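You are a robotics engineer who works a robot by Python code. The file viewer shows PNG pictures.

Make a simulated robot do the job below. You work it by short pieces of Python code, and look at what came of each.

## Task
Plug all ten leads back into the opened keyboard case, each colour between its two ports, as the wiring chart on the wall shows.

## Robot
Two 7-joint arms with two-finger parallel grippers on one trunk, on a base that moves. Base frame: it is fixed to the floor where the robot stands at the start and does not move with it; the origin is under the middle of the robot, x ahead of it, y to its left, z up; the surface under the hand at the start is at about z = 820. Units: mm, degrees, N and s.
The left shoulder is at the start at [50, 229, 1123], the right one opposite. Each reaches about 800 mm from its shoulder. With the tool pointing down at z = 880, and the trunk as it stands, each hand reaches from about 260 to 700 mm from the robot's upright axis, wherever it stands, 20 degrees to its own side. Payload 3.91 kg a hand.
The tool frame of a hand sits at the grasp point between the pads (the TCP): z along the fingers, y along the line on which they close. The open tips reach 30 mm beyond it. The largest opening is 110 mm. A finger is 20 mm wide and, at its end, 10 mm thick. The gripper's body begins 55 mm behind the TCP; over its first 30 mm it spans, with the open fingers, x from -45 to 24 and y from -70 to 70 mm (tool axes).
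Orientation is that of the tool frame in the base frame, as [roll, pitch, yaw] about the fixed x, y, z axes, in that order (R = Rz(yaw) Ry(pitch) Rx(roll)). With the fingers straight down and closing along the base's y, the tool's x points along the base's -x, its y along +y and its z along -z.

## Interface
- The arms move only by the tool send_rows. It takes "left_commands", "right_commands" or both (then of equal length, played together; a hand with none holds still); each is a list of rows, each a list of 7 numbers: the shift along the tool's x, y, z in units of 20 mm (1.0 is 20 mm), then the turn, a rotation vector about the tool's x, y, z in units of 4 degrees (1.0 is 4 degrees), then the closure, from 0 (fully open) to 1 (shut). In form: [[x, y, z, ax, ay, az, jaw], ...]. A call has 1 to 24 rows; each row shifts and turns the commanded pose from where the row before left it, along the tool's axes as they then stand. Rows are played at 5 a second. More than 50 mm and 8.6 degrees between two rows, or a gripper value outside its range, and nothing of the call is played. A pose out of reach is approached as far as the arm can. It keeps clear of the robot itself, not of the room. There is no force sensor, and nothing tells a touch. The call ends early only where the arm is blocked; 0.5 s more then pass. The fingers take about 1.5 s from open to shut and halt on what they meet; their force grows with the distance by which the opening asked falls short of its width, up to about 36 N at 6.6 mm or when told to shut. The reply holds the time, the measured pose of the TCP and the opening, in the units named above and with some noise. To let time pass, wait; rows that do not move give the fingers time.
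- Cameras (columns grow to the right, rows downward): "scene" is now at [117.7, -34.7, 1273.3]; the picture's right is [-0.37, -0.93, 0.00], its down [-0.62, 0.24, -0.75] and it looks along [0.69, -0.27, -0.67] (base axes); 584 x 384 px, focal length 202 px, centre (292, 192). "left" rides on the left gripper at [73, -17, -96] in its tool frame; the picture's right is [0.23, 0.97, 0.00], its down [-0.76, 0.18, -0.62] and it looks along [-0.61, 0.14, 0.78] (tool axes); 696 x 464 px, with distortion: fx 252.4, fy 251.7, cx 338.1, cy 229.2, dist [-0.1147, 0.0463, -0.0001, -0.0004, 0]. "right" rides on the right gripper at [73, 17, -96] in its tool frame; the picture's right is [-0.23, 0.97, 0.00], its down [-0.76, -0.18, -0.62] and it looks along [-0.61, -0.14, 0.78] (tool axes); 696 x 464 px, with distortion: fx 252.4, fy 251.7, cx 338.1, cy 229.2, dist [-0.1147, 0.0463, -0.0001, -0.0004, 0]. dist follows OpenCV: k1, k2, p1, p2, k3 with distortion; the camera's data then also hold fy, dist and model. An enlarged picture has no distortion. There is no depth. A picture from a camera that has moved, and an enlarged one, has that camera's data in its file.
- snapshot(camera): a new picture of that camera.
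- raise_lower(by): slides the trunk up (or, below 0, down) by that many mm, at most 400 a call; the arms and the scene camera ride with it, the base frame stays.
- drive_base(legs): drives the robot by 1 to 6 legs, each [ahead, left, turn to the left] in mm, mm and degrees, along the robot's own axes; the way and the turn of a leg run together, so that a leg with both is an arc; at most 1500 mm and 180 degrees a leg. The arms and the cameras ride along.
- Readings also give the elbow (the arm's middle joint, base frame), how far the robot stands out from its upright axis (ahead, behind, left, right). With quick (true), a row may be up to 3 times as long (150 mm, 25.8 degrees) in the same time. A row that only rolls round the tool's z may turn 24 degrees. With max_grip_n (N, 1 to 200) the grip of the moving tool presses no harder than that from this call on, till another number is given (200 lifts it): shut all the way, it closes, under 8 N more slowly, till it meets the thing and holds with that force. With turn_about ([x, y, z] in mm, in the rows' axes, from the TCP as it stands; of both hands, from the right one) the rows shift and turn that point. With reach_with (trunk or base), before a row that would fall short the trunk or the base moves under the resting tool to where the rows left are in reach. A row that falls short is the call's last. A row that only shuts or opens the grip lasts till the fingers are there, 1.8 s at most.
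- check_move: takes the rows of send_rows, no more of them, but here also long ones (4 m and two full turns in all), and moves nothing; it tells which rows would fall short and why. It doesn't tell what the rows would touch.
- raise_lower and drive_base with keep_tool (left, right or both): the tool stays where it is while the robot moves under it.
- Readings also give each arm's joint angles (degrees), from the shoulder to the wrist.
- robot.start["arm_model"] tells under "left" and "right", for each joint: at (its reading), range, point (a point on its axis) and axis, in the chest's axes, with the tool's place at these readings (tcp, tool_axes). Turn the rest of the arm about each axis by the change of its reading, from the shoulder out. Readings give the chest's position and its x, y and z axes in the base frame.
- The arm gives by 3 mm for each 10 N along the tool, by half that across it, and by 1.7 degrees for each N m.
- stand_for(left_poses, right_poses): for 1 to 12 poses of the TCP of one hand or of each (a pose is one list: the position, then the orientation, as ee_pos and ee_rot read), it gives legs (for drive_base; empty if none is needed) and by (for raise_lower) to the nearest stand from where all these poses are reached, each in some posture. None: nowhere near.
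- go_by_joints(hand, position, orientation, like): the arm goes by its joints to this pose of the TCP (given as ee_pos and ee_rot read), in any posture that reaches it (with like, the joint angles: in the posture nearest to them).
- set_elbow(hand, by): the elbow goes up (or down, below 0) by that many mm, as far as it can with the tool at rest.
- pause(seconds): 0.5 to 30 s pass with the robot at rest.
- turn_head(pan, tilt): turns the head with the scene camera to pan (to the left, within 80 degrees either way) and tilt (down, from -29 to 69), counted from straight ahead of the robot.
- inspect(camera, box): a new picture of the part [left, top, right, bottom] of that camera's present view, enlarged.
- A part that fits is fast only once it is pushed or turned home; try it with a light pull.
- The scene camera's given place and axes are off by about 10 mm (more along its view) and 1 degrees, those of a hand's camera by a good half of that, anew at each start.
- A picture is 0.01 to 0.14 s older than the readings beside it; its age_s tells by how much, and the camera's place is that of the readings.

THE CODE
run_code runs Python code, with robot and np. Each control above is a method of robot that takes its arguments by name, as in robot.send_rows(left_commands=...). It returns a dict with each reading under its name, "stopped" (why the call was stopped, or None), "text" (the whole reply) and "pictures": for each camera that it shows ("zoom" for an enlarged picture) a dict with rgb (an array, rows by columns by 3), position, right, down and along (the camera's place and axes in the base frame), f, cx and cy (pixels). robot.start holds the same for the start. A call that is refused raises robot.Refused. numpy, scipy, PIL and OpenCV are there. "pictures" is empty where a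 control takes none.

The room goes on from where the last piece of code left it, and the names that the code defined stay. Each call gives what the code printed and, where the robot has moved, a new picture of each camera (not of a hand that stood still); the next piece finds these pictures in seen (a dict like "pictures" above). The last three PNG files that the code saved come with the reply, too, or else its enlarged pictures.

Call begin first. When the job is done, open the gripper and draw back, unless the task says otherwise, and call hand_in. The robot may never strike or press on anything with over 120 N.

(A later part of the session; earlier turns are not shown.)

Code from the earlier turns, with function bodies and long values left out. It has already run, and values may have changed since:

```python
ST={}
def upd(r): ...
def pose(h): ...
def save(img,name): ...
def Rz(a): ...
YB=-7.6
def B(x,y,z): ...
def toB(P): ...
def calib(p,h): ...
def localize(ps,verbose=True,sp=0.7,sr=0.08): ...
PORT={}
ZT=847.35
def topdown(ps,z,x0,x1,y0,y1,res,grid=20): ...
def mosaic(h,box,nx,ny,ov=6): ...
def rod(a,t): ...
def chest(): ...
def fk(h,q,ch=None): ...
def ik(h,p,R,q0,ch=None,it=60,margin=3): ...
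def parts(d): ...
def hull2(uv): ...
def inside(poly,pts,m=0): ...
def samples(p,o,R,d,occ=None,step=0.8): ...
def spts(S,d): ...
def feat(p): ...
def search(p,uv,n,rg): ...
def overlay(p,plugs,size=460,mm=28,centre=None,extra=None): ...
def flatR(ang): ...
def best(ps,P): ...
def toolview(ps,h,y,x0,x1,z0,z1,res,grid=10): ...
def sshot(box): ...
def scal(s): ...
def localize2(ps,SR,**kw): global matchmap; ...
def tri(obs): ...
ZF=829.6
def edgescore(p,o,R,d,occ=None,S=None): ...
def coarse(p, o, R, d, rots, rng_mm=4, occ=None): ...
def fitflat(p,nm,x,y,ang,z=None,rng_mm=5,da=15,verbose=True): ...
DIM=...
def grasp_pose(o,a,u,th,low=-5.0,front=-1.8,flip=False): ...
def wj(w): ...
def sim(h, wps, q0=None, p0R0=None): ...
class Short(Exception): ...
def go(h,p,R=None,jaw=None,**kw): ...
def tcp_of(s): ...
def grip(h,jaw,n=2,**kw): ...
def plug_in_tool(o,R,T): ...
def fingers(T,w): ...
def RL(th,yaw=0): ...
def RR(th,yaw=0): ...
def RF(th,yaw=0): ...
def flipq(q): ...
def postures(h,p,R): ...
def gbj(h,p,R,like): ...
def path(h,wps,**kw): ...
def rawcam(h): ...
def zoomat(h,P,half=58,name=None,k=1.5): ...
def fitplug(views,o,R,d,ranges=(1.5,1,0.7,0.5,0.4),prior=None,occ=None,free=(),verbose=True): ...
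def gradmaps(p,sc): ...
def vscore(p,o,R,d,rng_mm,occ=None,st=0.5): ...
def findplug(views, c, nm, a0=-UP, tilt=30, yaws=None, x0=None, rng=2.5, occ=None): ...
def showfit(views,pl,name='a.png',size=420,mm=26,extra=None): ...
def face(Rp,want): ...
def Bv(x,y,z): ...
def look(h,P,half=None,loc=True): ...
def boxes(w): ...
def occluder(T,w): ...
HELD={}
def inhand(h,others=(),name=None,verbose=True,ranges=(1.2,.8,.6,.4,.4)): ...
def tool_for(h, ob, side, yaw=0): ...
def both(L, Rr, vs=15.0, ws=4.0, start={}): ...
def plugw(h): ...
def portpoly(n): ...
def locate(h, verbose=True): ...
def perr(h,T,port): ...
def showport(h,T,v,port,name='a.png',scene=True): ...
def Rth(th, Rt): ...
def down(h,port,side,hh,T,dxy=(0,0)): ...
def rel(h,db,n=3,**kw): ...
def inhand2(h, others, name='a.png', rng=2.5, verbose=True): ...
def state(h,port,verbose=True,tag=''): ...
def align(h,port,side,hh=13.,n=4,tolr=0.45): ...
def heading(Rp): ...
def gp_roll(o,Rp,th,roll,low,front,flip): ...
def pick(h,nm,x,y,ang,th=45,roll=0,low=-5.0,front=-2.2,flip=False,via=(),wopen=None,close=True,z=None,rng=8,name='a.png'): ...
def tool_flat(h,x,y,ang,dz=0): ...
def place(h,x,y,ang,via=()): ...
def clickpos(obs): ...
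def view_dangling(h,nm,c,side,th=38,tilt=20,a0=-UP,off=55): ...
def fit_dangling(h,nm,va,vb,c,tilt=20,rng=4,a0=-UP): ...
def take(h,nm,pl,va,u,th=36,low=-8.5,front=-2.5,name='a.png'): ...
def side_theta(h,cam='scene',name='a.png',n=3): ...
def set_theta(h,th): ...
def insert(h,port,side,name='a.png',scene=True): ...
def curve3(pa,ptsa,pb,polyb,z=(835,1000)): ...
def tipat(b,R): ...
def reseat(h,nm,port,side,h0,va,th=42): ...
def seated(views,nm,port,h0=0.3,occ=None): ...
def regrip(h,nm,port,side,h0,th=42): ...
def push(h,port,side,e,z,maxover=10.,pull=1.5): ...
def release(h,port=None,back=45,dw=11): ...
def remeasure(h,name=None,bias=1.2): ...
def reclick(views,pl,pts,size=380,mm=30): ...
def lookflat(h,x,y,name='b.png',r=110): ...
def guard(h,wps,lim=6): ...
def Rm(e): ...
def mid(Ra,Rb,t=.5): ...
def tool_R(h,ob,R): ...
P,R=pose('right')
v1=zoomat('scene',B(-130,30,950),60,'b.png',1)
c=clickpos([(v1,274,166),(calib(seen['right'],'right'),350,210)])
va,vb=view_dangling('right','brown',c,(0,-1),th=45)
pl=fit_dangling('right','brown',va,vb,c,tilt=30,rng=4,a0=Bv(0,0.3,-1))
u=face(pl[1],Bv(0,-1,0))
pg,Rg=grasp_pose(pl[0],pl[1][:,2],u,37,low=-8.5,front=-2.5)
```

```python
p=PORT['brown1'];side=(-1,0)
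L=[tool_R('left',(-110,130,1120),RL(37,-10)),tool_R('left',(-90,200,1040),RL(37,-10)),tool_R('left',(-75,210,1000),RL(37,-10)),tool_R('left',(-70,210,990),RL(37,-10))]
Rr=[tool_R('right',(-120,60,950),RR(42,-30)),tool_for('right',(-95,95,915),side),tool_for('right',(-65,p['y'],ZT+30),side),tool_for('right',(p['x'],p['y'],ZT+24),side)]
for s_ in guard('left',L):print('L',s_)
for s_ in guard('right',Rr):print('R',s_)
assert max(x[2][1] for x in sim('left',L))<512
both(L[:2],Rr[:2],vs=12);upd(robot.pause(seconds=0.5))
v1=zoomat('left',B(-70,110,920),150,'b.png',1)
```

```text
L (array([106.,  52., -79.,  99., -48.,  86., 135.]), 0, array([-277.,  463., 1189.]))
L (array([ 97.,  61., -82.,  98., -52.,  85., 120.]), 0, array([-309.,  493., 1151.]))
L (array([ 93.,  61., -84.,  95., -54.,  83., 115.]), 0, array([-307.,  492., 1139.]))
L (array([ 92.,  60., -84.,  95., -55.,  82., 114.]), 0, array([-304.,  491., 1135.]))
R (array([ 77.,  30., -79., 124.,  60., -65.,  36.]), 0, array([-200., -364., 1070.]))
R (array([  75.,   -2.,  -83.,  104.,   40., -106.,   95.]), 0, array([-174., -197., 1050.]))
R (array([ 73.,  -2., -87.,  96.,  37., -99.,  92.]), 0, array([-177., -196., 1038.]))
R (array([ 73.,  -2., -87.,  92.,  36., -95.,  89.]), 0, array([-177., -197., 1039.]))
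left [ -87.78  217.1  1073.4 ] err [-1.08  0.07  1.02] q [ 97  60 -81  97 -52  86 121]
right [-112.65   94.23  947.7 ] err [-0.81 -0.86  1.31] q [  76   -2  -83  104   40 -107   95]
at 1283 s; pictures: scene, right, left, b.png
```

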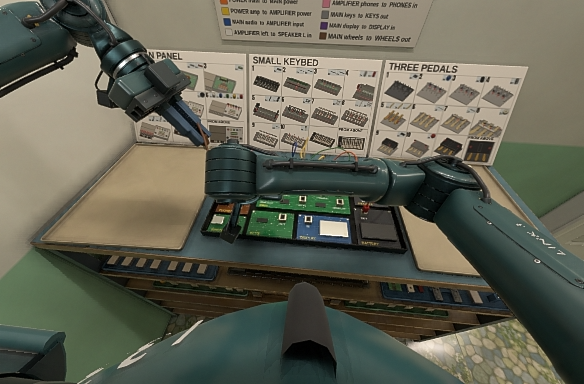

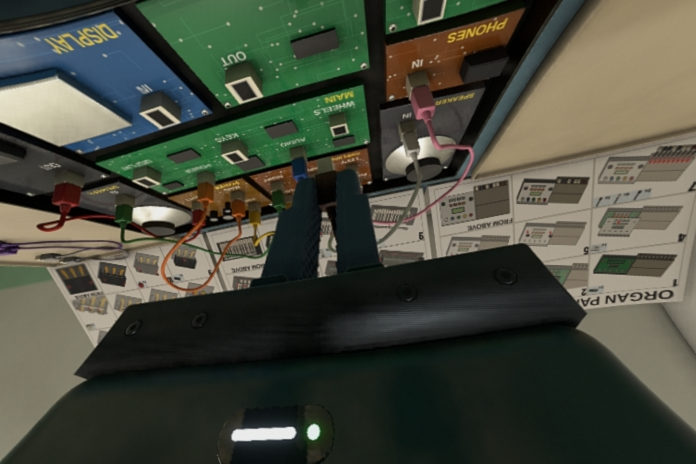

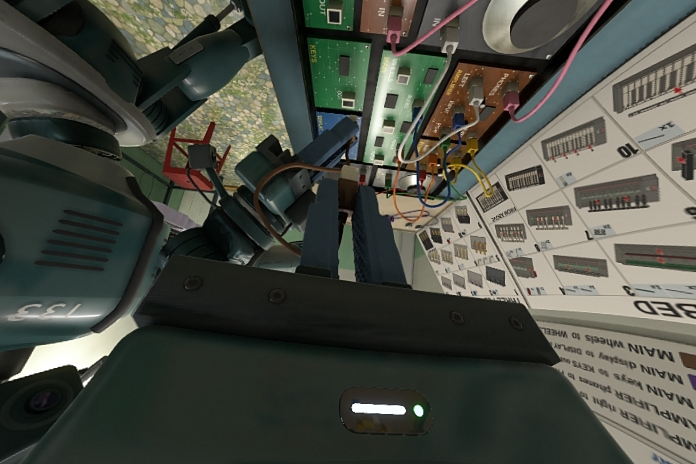

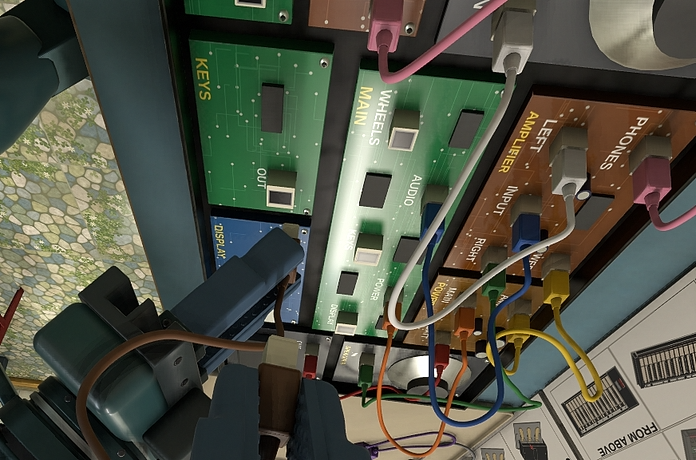

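```python
both(L[2:],Rr[2:],vs=8);upd(robot.pause(seconds=1))
v1=zoomat('left',B(-60,110,910),150,'b.png',1)
ot,Rt=inhand2('right',['left']);print(HELD['right']['o']);state('right','brown1',tag='hover');None
```

```text
left [ -65.86  225.17 1022.7 ] err [ 0.84 -1.86  0.32] q [ 91  60 -83  94 -56  82 114]
right [-56.54 105.45 903.1 ] err [1.85 1.81 0.36] q [ 72  -2 -86  91  36 -95  89]
fit n 91 inl 0.98 med 0.054 sd [0.51 0.16 0.31 0.33 0.86 0.54] off []
right in hand [ 5.43 -0.04 34.85] tip [11.65 -0.04 42.94] theta 37.6 n [ 0. -1. -0.] loc [0.15]
depth shift 0.25 per view [0.25] [0.93] loc [0.15, 0.15]
fit n 123 inl 0.98 med 0.074 sd [0.17 0.08 0.13 0.28 0.42 0.55] off [ 0.02 -0.01  0.01]
right 2-view in hand [ 5.23 -0.11 35.27] theta 36.6
[ 5.13 -0.12 35.25]
  hover tip (0.28 1.66) h 24.41 tilt (-0.3 0.1)
at 1287 s; pictures: scene, right, left, b.png, a.png
```

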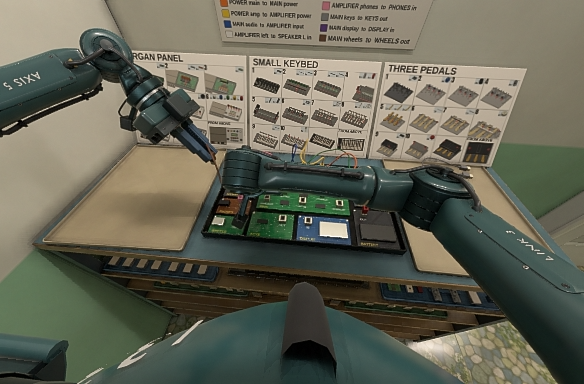

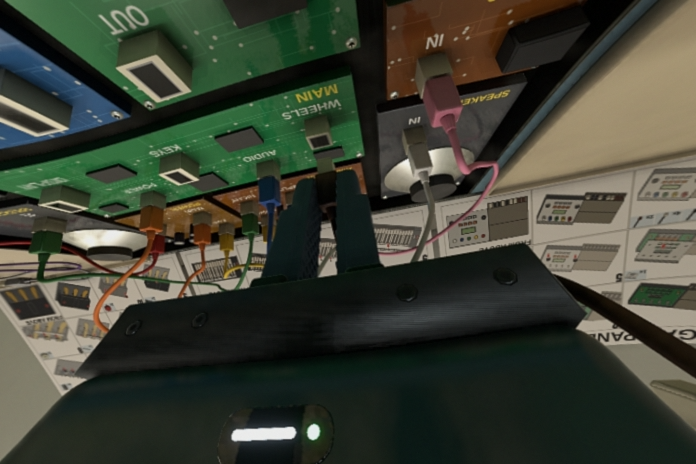

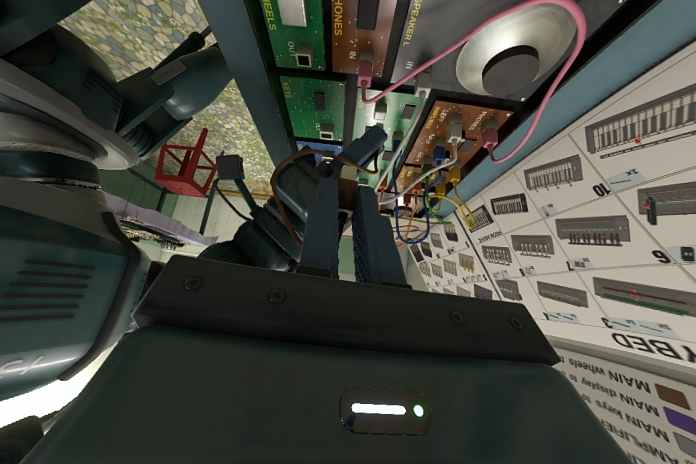

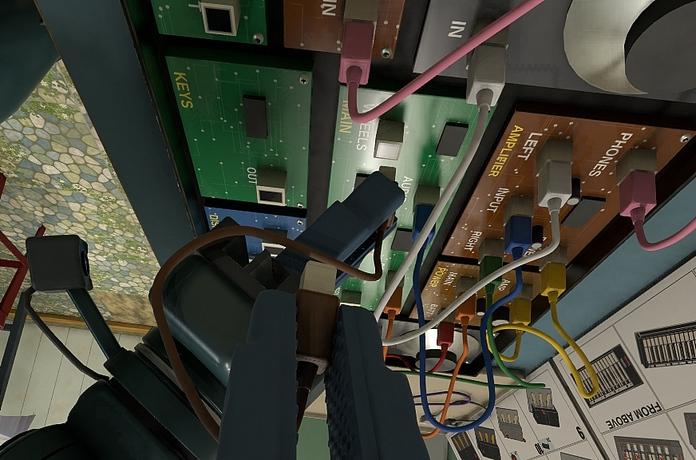

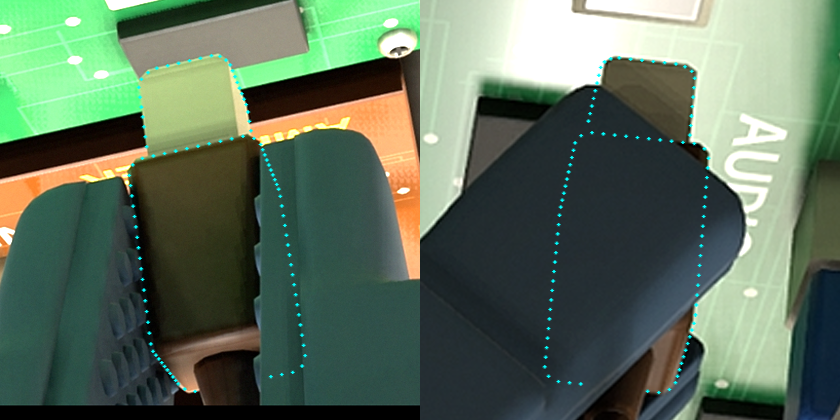

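```python
HELD['right'].update(o=ot,R=Rt)
insert('right','brown1',(-1,0),scene=False)
v1=zoomat('left',B(-60,110,910),150,'b.png',1)
```

```text
align tip (0.18 1.67) h 24.33 tilt (-0.4 0.1)
  align tip (-0.25 0.23) h 13.61 tilt (-0.4 0.1)
  enter tip (-0.22 0.10) h 7.68 tilt (-0.2 0.1)
  push cmd 3.0 tip (-0.20 0.10) h 5.87 tilt (-0.2 0.0)
  push cmd 0.0 tip (-0.20 0.11) h 5.10 tilt (-0.0 0.1)
  push cmd -3.0 tip (-0.17 0.13) h 1.64 tilt (-0.2 -0.0)
  push cmd -6.0 tip (-0.12 0.13) h 0.13 tilt (-0.1 -0.1)
  push cmd -7.5 tip (-0.10 0.15) h 0.09 tilt (0.2 0.1)
  pull tip (-0.21 0.10) h 0.36 tilt (-0.8 -0.0)
Traceback (most recent call last):
  File "code193", line 2, in <module>
    insert('right','brown1',(-1,0),scene=False)
    ~~~~~~^^^^^^^^^^^^^^^^^^^^^^^^^^^^^^^^^^^^^
  File "code71", line 9, in insert
    try:T,v=push(h,port,side,e,z)
            ~~~~^^^^^^^^^^^^^^^^^
  File "code87", line 23, in push
    if z>zs+0.25:raise Short('came up on pull')
                 ^^^^^^^^^^^^^^^^^^^^^^^^^^^^^^
Short: came up on pull
at 1302 s; pictures: scene, right, a.png
```

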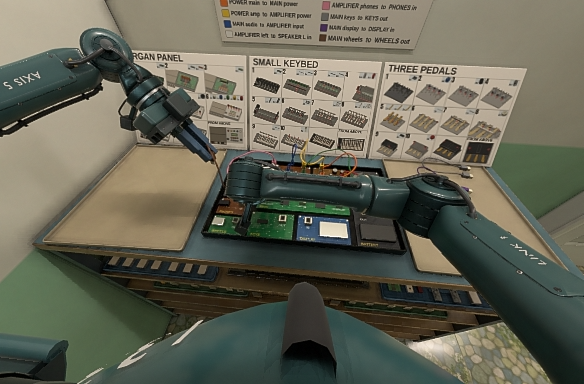

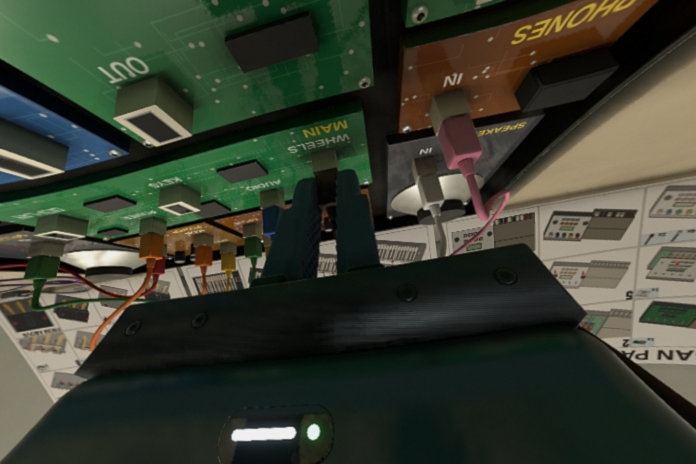

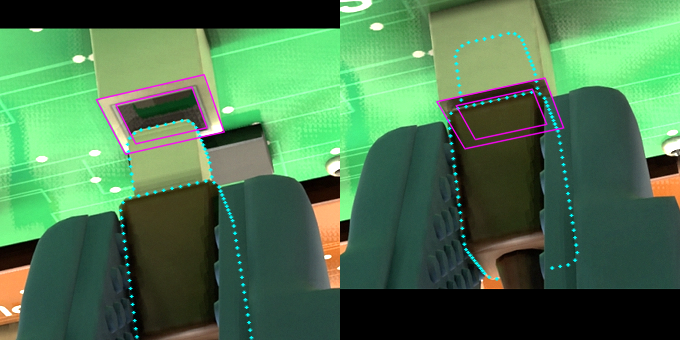

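```python
state('right','brown1',tag='now')
rel('right',(1.0,0,-3));state('right','brown1',tag='push')
rel('right',(1.0,0,-3));state('right','brown1',tag='push')
rel('right',(0.5,0,-1.5));state('right','brown1',tag='push')
rel('right',(-2.5,0,6.5),n=10);state('right','brown1',tag='relax')
for k in range(3):
    rel('right',(0,0,1.0),n=4);state('right','brown1',tag='pull %d'%k)
rel('right',(0,0,-3.0),n=4);state('right','brown1',tag='rest');None
save(seen['right']['rgb'][100:300,220:420],'a.png')
```

```text
now tip (-0.20 0.10) h 0.60 tilt (-0.7 -0.0)
  push tip (-0.18 0.11) h 0.61 tilt (-0.5 -0.1)
  push tip (-0.13 0.12) h 0.60 tilt (-0.3 0.0)
  push tip (-0.11 0.13) h 0.58 tilt (-0.3 0.0)
  relax tip (-0.15 0.13) h 0.59 tilt (-0.6 0.1)
  pull 0 tip (-0.15 0.11) h 0.61 tilt (-0.6 0.1)
  pull 1 tip (-0.18 0.10) h 0.84 tilt (-0.8 -0.0)
  pull 2 tip (-0.18 0.09) h 1.29 tilt (-0.7 0.1)
  rest tip (-0.15 0.10) h 1.32 tilt (-0.4 -0.0)
at 1314 s; pictures: scene, a.png
```

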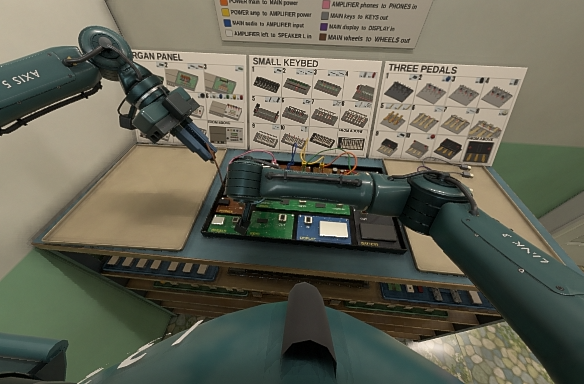

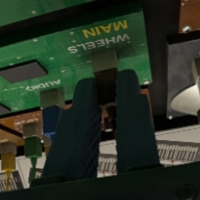

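```python
H=HELD['right'];T,v=locate('right',False)
pl=seated([v],'brown','brown1',h0=0.8,occ=occluder(T,12.5))
a=overlay(v,[pl],450,16)
ot,Rt,vs,q=inhand('right',());print(H['o'])
b=overlay(v,[(T[0]+T[1]@H['o'],T[1]@H['R'],DIM['sq'])],450,16)
save(np.hstack([a,b]),'a.png')
```

```text
brown1 shoulder [0.01 0.03 1.45] tilt [ 0.02 -0.47] inl 0.97
fit n 90 inl 0.97 med 0.076 sd [0.67 0.23 0.33 0.58 1.61 0.61] off []
right in hand [ 5.06 -0.11 35.27] tip [11.1  -0.14 43.49] theta 36.3 n [-0. -1. -0.] loc [0.15]
[ 5.23 -0.11 35.27]
at 1314 s; pictures: a.png
```

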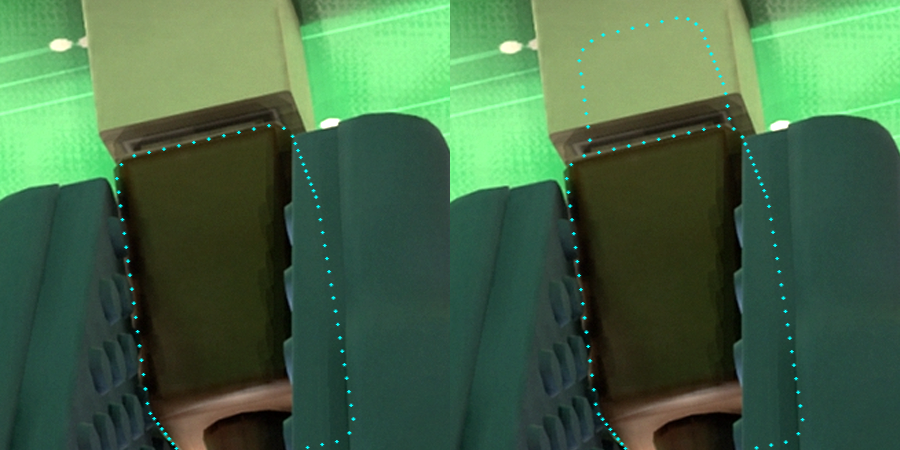

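```python
tot=0;zp=9
for i in range(8):
    rel('right',(0.5,0,-1.5));tot+=1.5
    e,z,T,v=state('right','brown1',tag='push %.1f'%tot)
    if z<0.25 and zp-z<0.08:break
    zp=z
for k in range(3):
    rel('right',(-0.55,0,1.7),n=4);state('right','brown1',tag='relax %d'%k)
T,v=locate('right',False);pl=seated([v],'brown','brown1',h0=0.3,occ=occluder(T,12.5));save(overlay(v,[pl],450,16),'a.png')
```

```text
push 1.5 tip (-0.15 0.10) h 1.32 tilt (-0.1 -0.0)
  push 3.0 tip (-0.13 0.11) h 1.31 tilt (-0.1 -0.0)
  push 4.5 tip (-0.12 0.11) h 1.28 tilt (0.0 -0.0)
  push 6.0 tip (-0.08 0.13) h 0.16 tilt (0.1 -0.0)
  push 7.5 tip (-0.06 0.13) h 0.11 tilt (0.2 -0.0)
  relax 0 tip (-0.07 0.14) h 0.10 tilt (0.1 -0.0)
  relax 1 tip (-0.08 0.14) h 0.10 tilt (0.0 0.1)
  relax 2 tip (-0.09 0.14) h 0.10 tilt (-0.0 0.0)
brown1 shoulder [0.01 0.03 0.2 ] tilt [ 0.01 -0.47] inl 0.98
at 1325 s; pictures: scene, a.png
```

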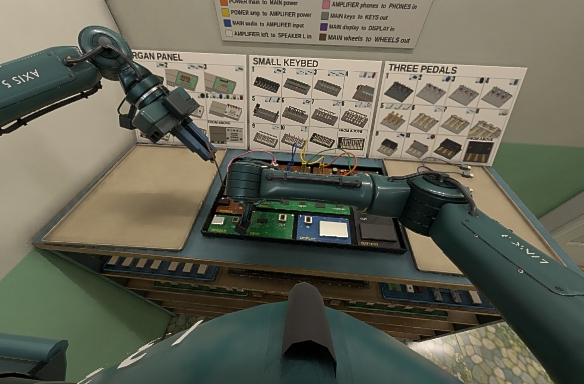

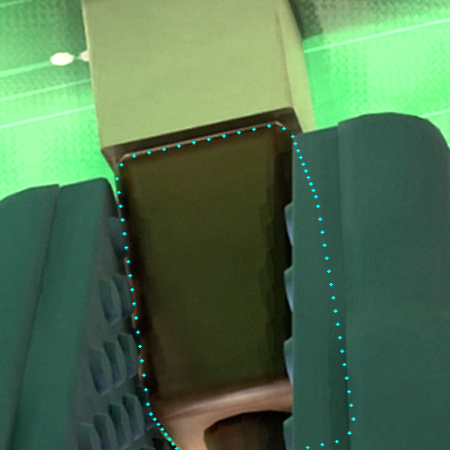

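```python
tot=0
for k in range(5):
    rel('right',(-0.15,0,0.8),n=4);tot+=0.8;e,z,T,v=state('right','brown1',tag='up %.1f'%tot)
    print('     reading z',round(plugw('right')[2]-ZT,2),'chest',round(ST['chest position'][2],1),np.round(ST['right_joint angles'],1))
    if z>0.25:break
save(overlay(v,[(T[0]+T[1]@H['o'],T[1]@H['R'],DIM['sq'])],350,16),'a.png')
```

```text
up 0.8 tip (-0.09 0.13) h 0.10 tilt (-0.0 -0.0)
     reading z -1.32 chest 1127.5 [ 70.8  -1.7 -88.4  90.3  34.2 -92.6  89.8]
  up 1.6 tip (-0.12 0.12) h 0.10 tilt (-0.2 0.1)
     reading z -1.38 chest 1127.5 [ 70.7  -1.6 -88.3  90.4  34.3 -92.5  89.7]
  up 2.4 tip (-0.13 0.10) h 0.11 tilt (-0.4 0.1)
     reading z -1.31 chest 1128.0 [ 70.8  -1.5 -88.1  90.5  34.5 -92.5  89.6]
  up 3.2 tip (-0.13 0.09) h 0.12 tilt (-0.3 0.0)
     reading z -1.28 chest 1128.0 [ 70.8  -1.6 -88.2  90.4  34.4 -92.6  89.6]
  up 4.0 tip (-0.14 0.08) h 0.12 tilt (-0.3 0.0)
     reading z -1.28 chest 1128.0 [ 70.8  -1.6 -88.2  90.4  34.4 -92.6  89.6]
at 1332 s; pictures: scene, a.png
```

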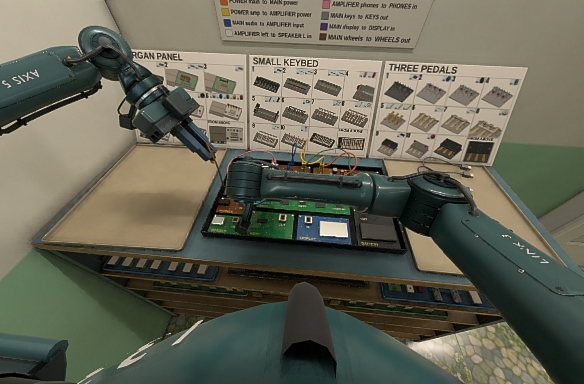

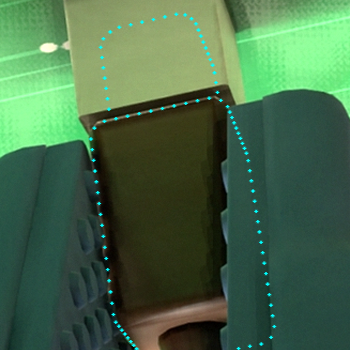

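```python
rel('right',(0.4,0,-2.5));state('right','brown1',tag='rest')
release('right','brown1',back=35)
v1=zoomat('left',B(-80,110,930),170,'b.png',1);print(toB(pose('right')[0]))
```

```text
rest tip (-0.14 0.09) h 0.13 tilt (-0.1 0.2)
right width 23.5
jump on release [-0.42 -0.76 -1.83]
brown1 shoulder [0.   0.02 0.21] tilt [0.03 0.29] inl 0.98
[-110.08  102.95  925.5 ]
at 1338 s; pictures: scene, right, s.png, b.png
```

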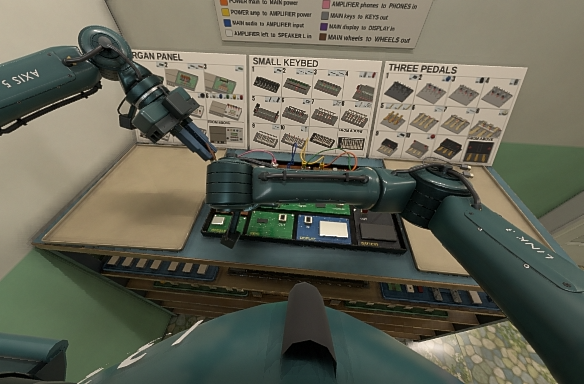

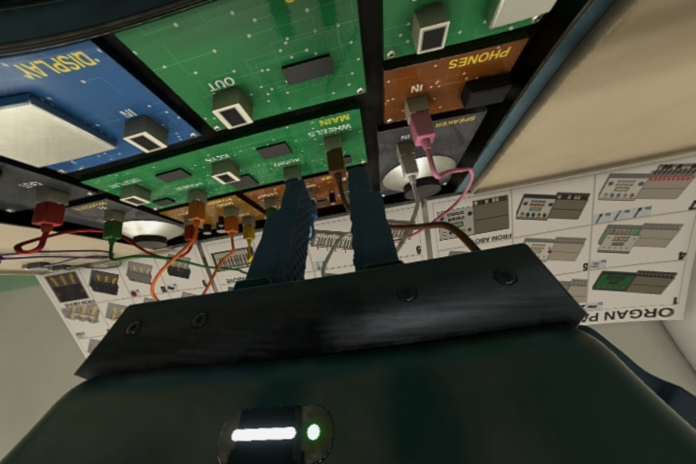

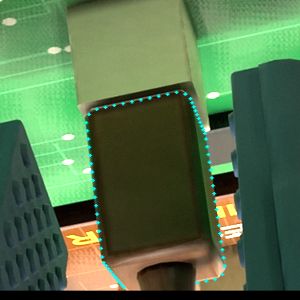

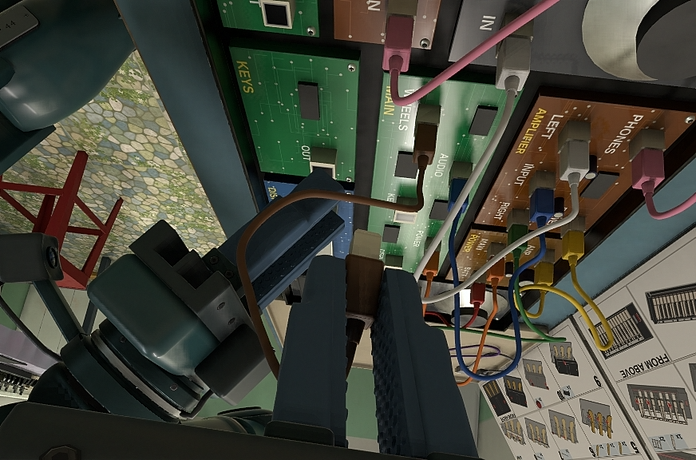

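```python
P,R=pose('right')
w=[(B(-135,60,950),R),(B(-135,-20,990),RR(38,-60)),(B(-135,-40,1000),RR(38,-15))]
print(guard('right',w));path('right',w,vs=15,ws=6)
r=upd(robot.drive_base(legs=[[0,-60,0]],keep_tool='left'));print(r['stopped'],toB(ST['chest position']),plugw('left'))
p=PORT['brown2'];side=(0,1)
wl=[tool_for('left',(-110,200,950),side),tool_for('left',(p['x'],p['y']+5,ZT+55),side),tool_for('left',(p['x'],p['y'],ZT+24),side)]
for s_ in guard('left',wl+[tool_for('left',(p['x'],p['y'],ZT-9),side)]):print('L',s_)
v1=zoomat('scene',B(-80,150,920),80,'b.png',1)
```

```text
[(array([  74.,    4.,  -83.,  114.,   41., -110.,   97.]), 0, array([-175., -226., 1044.])), (array([ 77.,  31., -75., 133.,  52., -89.,  66.]), 0, array([-204., -369., 1071.])), (array([ 77.,  46., -70., 125.,  86., -65.,   3.]), 0, array([-247., -434., 1081.]))]
right [-132.31  -40.45  999.4 ] err [ 2.69 -0.45 -0.6 ] 0.3 w 23.5 q [ 84  47 -78 124  89 -60   3]
None [-523.25  -57.81 1125.7 ] [-69.36 210.33 989.19]
L (array([ 87.,  75., -85., 106., -58.,  74., 117.]), 0, array([-378.,  467., 1122.]))
L (array([ 82.,  75., -88., 112., -62.,  65., 118.]), 0, array([-378.,  466., 1113.]))
L (array([ 79.,  74., -90., 111., -64.,  61., 116.]), 0, array([-372.,  464., 1106.]))
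L (array([ 76.,  73., -92., 109., -65.,  57., 113.]), 0, array([-368.,  462., 1097.]))
at 1344 s; pictures: scene, right, b.png
```

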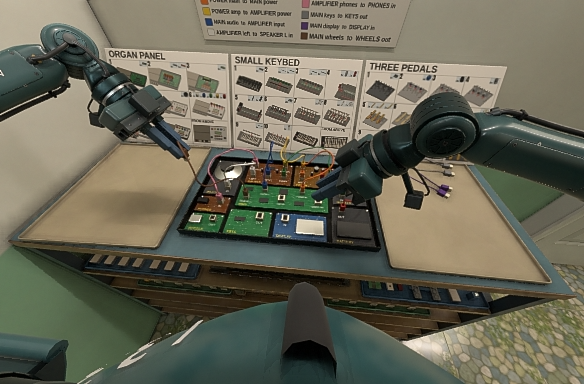

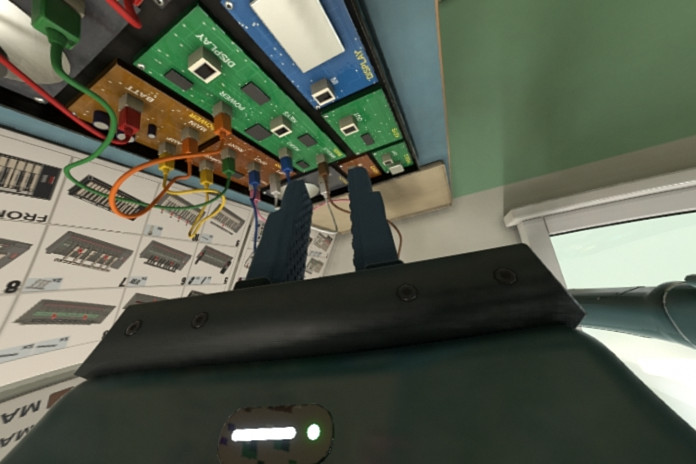

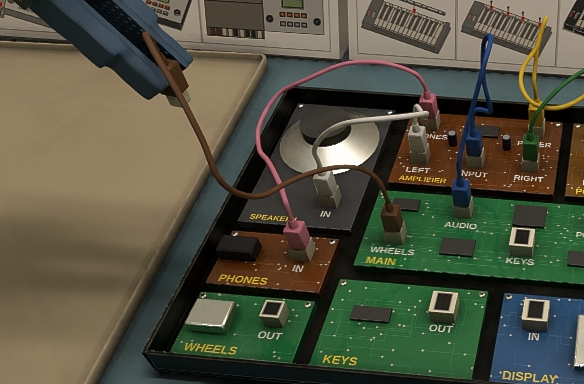

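```python
path('left',wl[:1],vs=8,ws=3);upd(robot.pause(seconds=0.5))
a=zoomat('scene',B(-100,150,900),80)['rgb']
path('left',wl[1:2],vs=8,ws=3);upd(robot.pause(seconds=0.5))
b=zoomat('scene',B(-100,150,900),80)['rgb'];save(np.hstack([a,b]),'b.png')
```

```text
left [-109.98  216.35  984.6 ] err [-0.24 -0.85  2.15] 0.3 w 11.3 q [ 87  75 -85 106 -58  74 117]
left [-126.97  191.69  932.9 ] err [-1.98  0.23 -1.9 ] 0.1 w 11.3 q [ 81  75 -87 112 -62  65 118]
at 1349 s; pictures: scene, left, b.png
```

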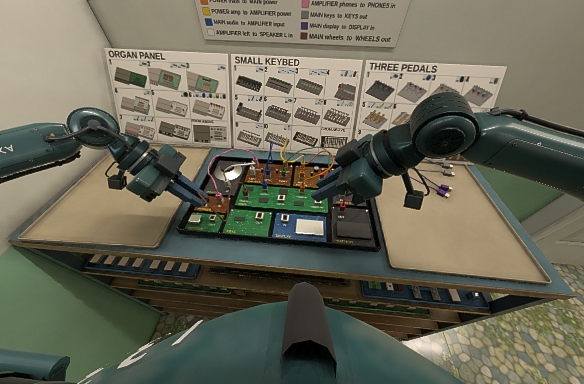

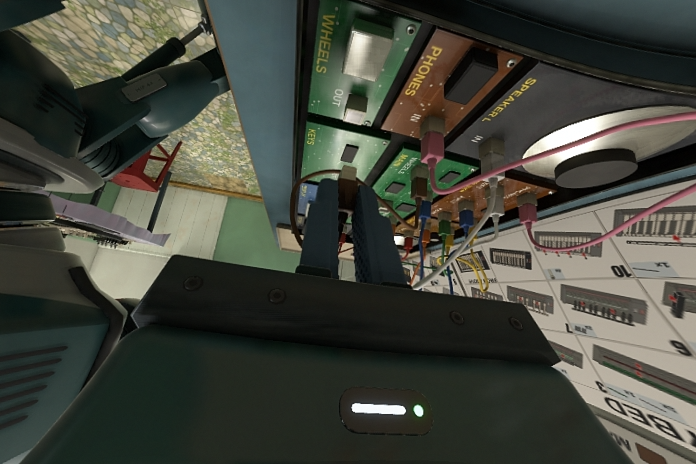

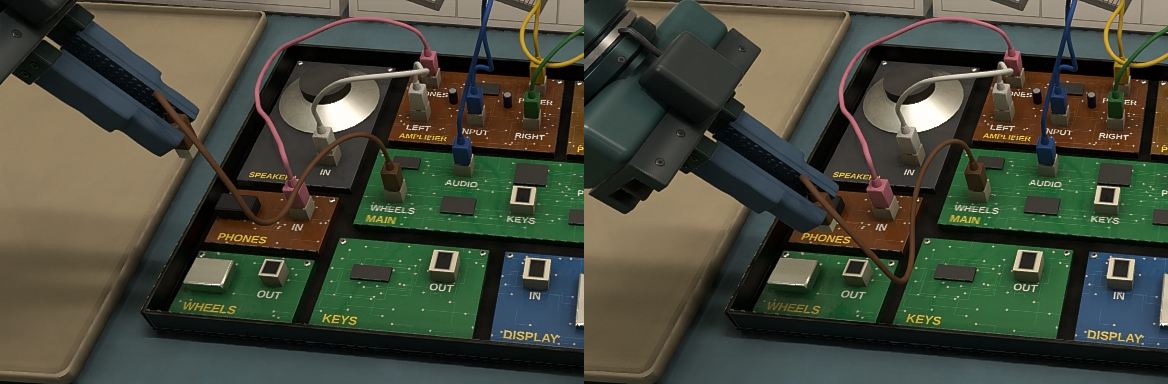

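```python
path('left',wl[2:],vs=8,ws=3);upd(robot.pause(seconds=1))
ot,Rt=inhand2('left',['scene']);print(HELD['left']['o']);state('left','brown2',tag='hover');None
```

```text
left [-122.22  185.57  904.2 ] err [ 2.77 -0.89  0.4 ] 0.1 w 11.3 q [ 78  73 -89 110 -64  61 116]
fit n 90 inl 0.95 med 0.036 sd [0.05 0.61 0.33 0.89 0.27 0.57] off []
left in hand [ 5.55 -0.23 36.42] tip [11.75 -0.11 44.51] theta 37.5 n [-0.    1.   -0.01] loc [0.15]
depth shift -0.75 per view [-0.75] [0.7] loc [0.15, 0.15]
fit n 128 inl 0.89 med 0.100 sd [0.06 0.31 0.17 0.87 0.32 0.58] off [-0.    0.01  0.  ]
left 2-view in hand [ 5.77 -0.3  35.93] theta 37.2
[ 5.64 -0.29 36.3 ]
  hover tip (3.75 -0.43) h 25.61 tilt (-0.0 0.0)
at 1351 s; pictures: scene, left, a.png
```

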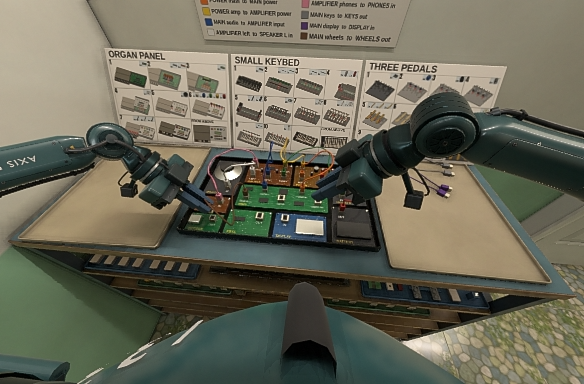

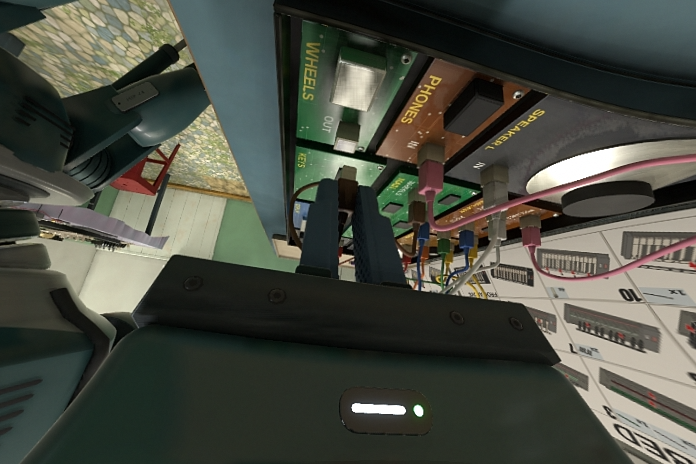

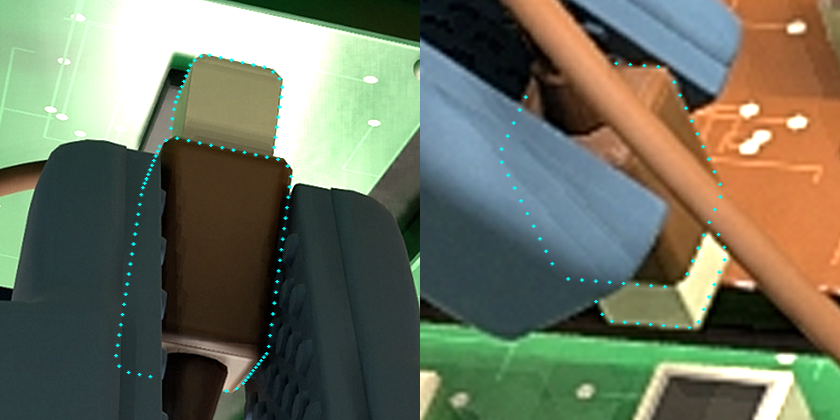

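```python
HELD['left'].update(o=(ot+HELD['left']['o'])/2,R=Rth(36.9,Rt))
insert('left','brown2',(0,1))
```

```text
align tip (3.73 -0.25) h 25.71 tilt (-0.0 0.2)
  align tip (-0.08 0.35) h 12.43 tilt (-0.0 0.2)
  enter tip (-0.22 -0.12) h 8.00 tilt (0.2 0.2)
  push cmd 3.0 tip (-0.19 -0.17) h 6.13 tilt (0.4 0.6)
  push cmd 0.0 tip (-0.16 -0.21) h 4.54 tilt (0.5 0.4)
  push cmd -3.0 tip (-0.15 -0.17) h 1.59 tilt (0.4 0.7)
  push cmd -6.0 tip (-0.09 -0.21) h -0.12 tilt (0.2 0.5)
  push cmd -7.5 tip (-0.03 -0.25) h -0.20 tilt (0.4 0.4)
  push cmd -9.0 tip (0.04 -0.30) h -0.26 tilt (0.4 0.3)
  pull tip (-0.06 -0.14) h -0.10 tilt (0.4 0.6)
at 1367 s; pictures: scene, left, a.png
```

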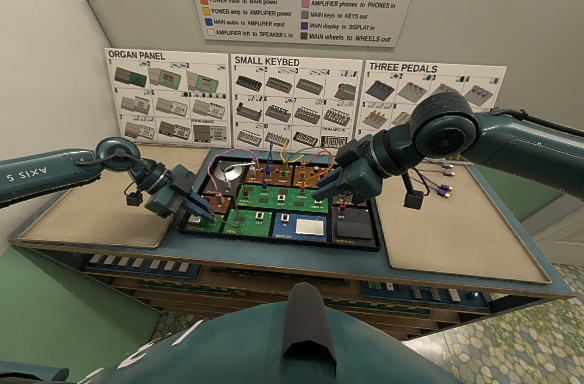

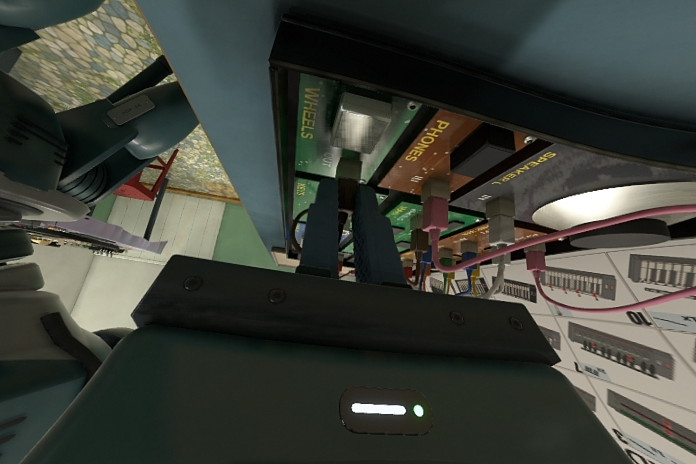

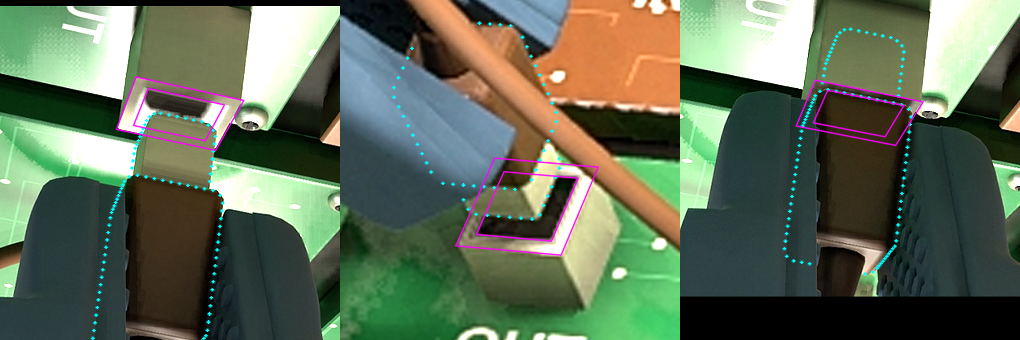

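```python
release('left','brown2')
P,R=pose('left');go('left',B(-110,240,1060),R,vs=15)
P,R=pose('right');w=[(B(-110,-220,1060),RF(25,30))];print(guard('right',w));path('right',w,vs=20,ws=6)
v=zoomat('scene',B(-30,40,870),90,'a.png',1)
v=zoomat('scene',B(90,-440,830),45,'b.png',1)
print(ST['left_joint angles'],flipq(ST['left_joint angles']))
```

```text
left width 23.1
jump on release [ 0.01  0.02 -0.  ]
brown2 shoulder [ 0.   -0.02  0.16] tilt [0.69 0.27] inl 0.96
left [-110.69  240.57 1061.  ] err [-0.69  0.57  1.  ] 0.1 w 23.1 q [ 90  75 -75 102 -55  86 120]
[(array([ 98.,  56., -77., 126.,  88., -84.,  41.]), 0, array([-286., -532., 1161.]))]
right [-108.06 -219.22 1058.7 ] err [ 1.94  0.78 -1.3 ] 0.3 w 23.5 q [ 99  56 -78 126  89 -84  41]
[90.3, 75.3, -74.6, 102.0, -54.8, 86.9, 120.7] [ 90.3  75.3 -74.6 102.  125.2 -86.9 -59.3]
at 1375 s; pictures: scene, right, left, s.png, a.png, b.png
```

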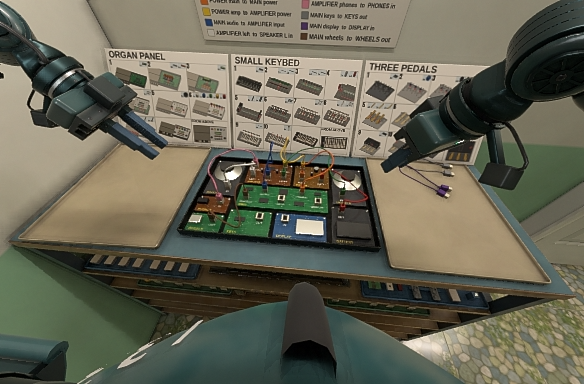

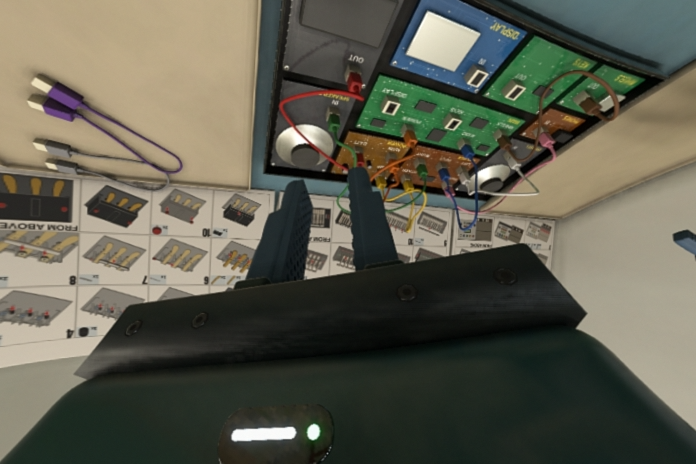

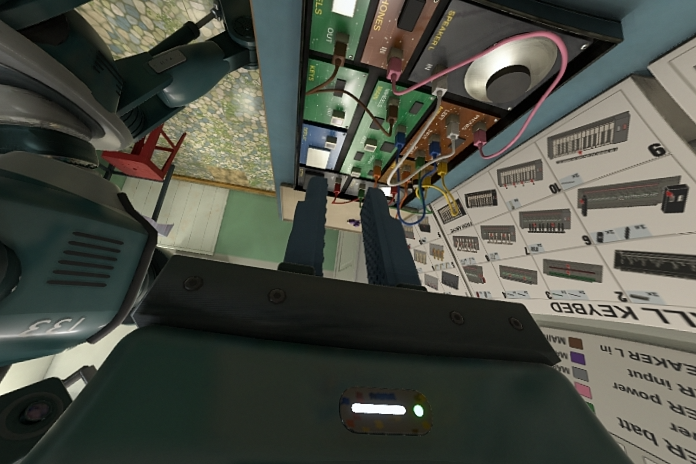

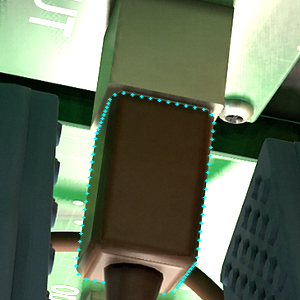

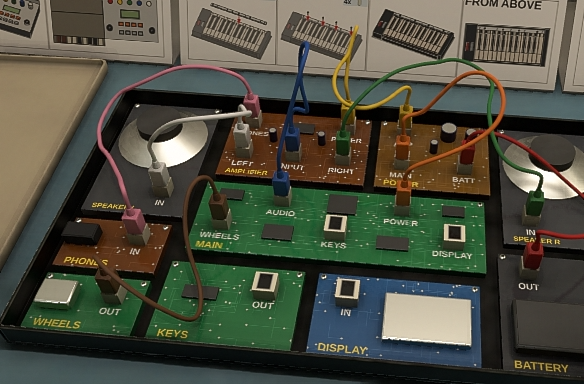

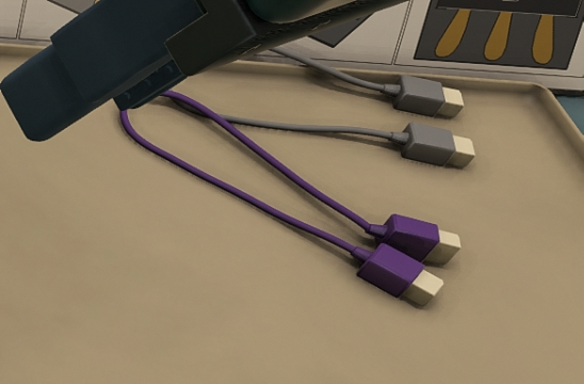

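```python
P,R=pose('left');go('left',B(-110,170,1100),R,vs=20)
P,R=pose('left');q=np.array(ST['left_joint angles']);qf=flipq(q)
for t in np.linspace(0,1,7):
    f_=fk('left',q+(qf-q)*t);print(toB(f_[0]).round(0),toB(f_[2][3]).round(0))
gbj('left',P,R,qf)
save(robot.snapshot(camera='scene')['pictures']['scene']['rgb'][:200,:300],'a.png')
```

```text
left [-112.    166.45 1099.9 ] err [-2.   -3.55 -0.1 ] 0.3 w 23.1 q [ 95  67 -74 106 -55  84 134]
[-111.  168. 1100.] [-338.  449. 1149.]
[-101.   97. 1207.] [-338.  449. 1149.]
[ -50.  109. 1305.] [-338.  449. 1149.]
[  23.  164. 1317.] [-338.  449. 1149.]
[  59.  199. 1239.] [-338.  449. 1149.]
[  10.  188. 1140.] [-338.  449. 1149.]
[-111.  168. 1100.] [-338.  449. 1149.]
left [-111.41  165.82 1100.4 ] q [ 89  66 -67 107 122 -86 -44] None
at 1381 s; pictures: scene, left, a.png
```

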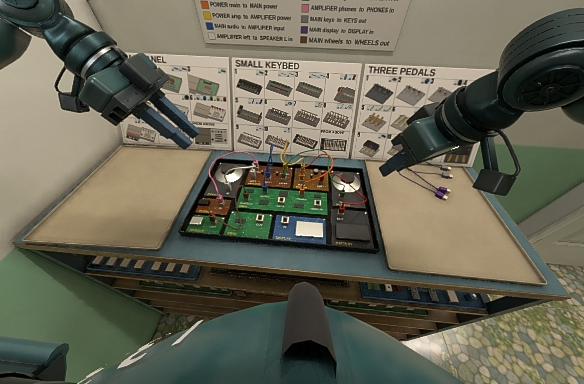

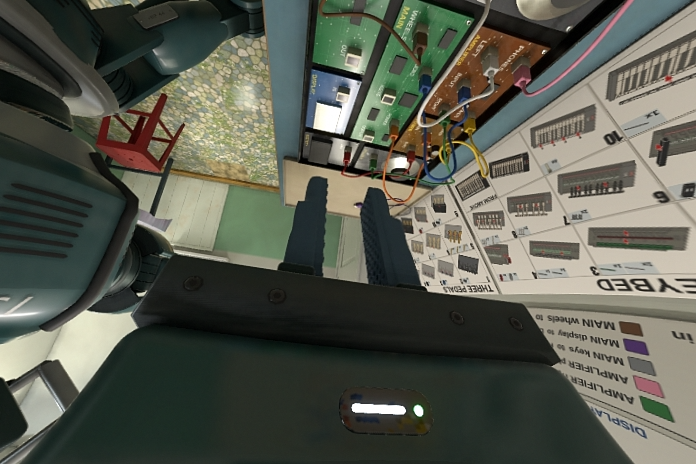

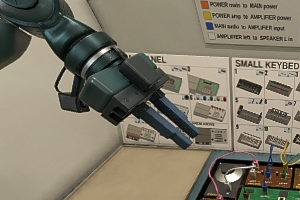

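```python
P,R=pose('right');w=[(B(-60,-260,1060),RF(20,0))];print(guard('right',w));path('right',w,vs=20,ws=6)
r=upd(robot.drive_base(legs=[[0,-190,0]]));print(r['stopped'],toB(ST['chest position']),ST['robot x, y, heading'])
w=[(B(40,-450,980),RF(15,0))];print(guard('right',w));path('right',[(a,b,wj(60)) for a,b in w],vs=20,ws=6);upd(robot.pause(seconds=0.5))
s=zoomat('right',B(90,-450,ZF),170,'a.png',1)
v=zoomat('scene',B(90,-440,830),55,'s.png',1)
save(topdown([v,s],832,-20,220,-580,-320,0.4),'b.png')
```

```text
[(array([ 98.,  51., -80., 114.,  83., -94.,  62.]), 0, array([-267., -516., 1169.]))]
right [ -60.2  -261.06 1060.8 ] err [-0.2  -1.06  0.8 ] 0.3 w 23.5 q [ 99  51 -79 114  84 -95  62]
None [-522.87 -247.43 1125.7 ] [89.8, -400.2, -7.1]
[(array([ 91.,  41., -84.,  89.,  79., -86.,  48.]), 0, array([-221., -661., 1131.]))]
right [  39.61 -449.61  979.4 ] err [-0.39  0.39 -0.6 ] 0.3 w 59.5 q [ 90  40 -83  88  78 -87  48]
at 1387 s; pictures: scene, right, left, a.png, s.png, b.png
```

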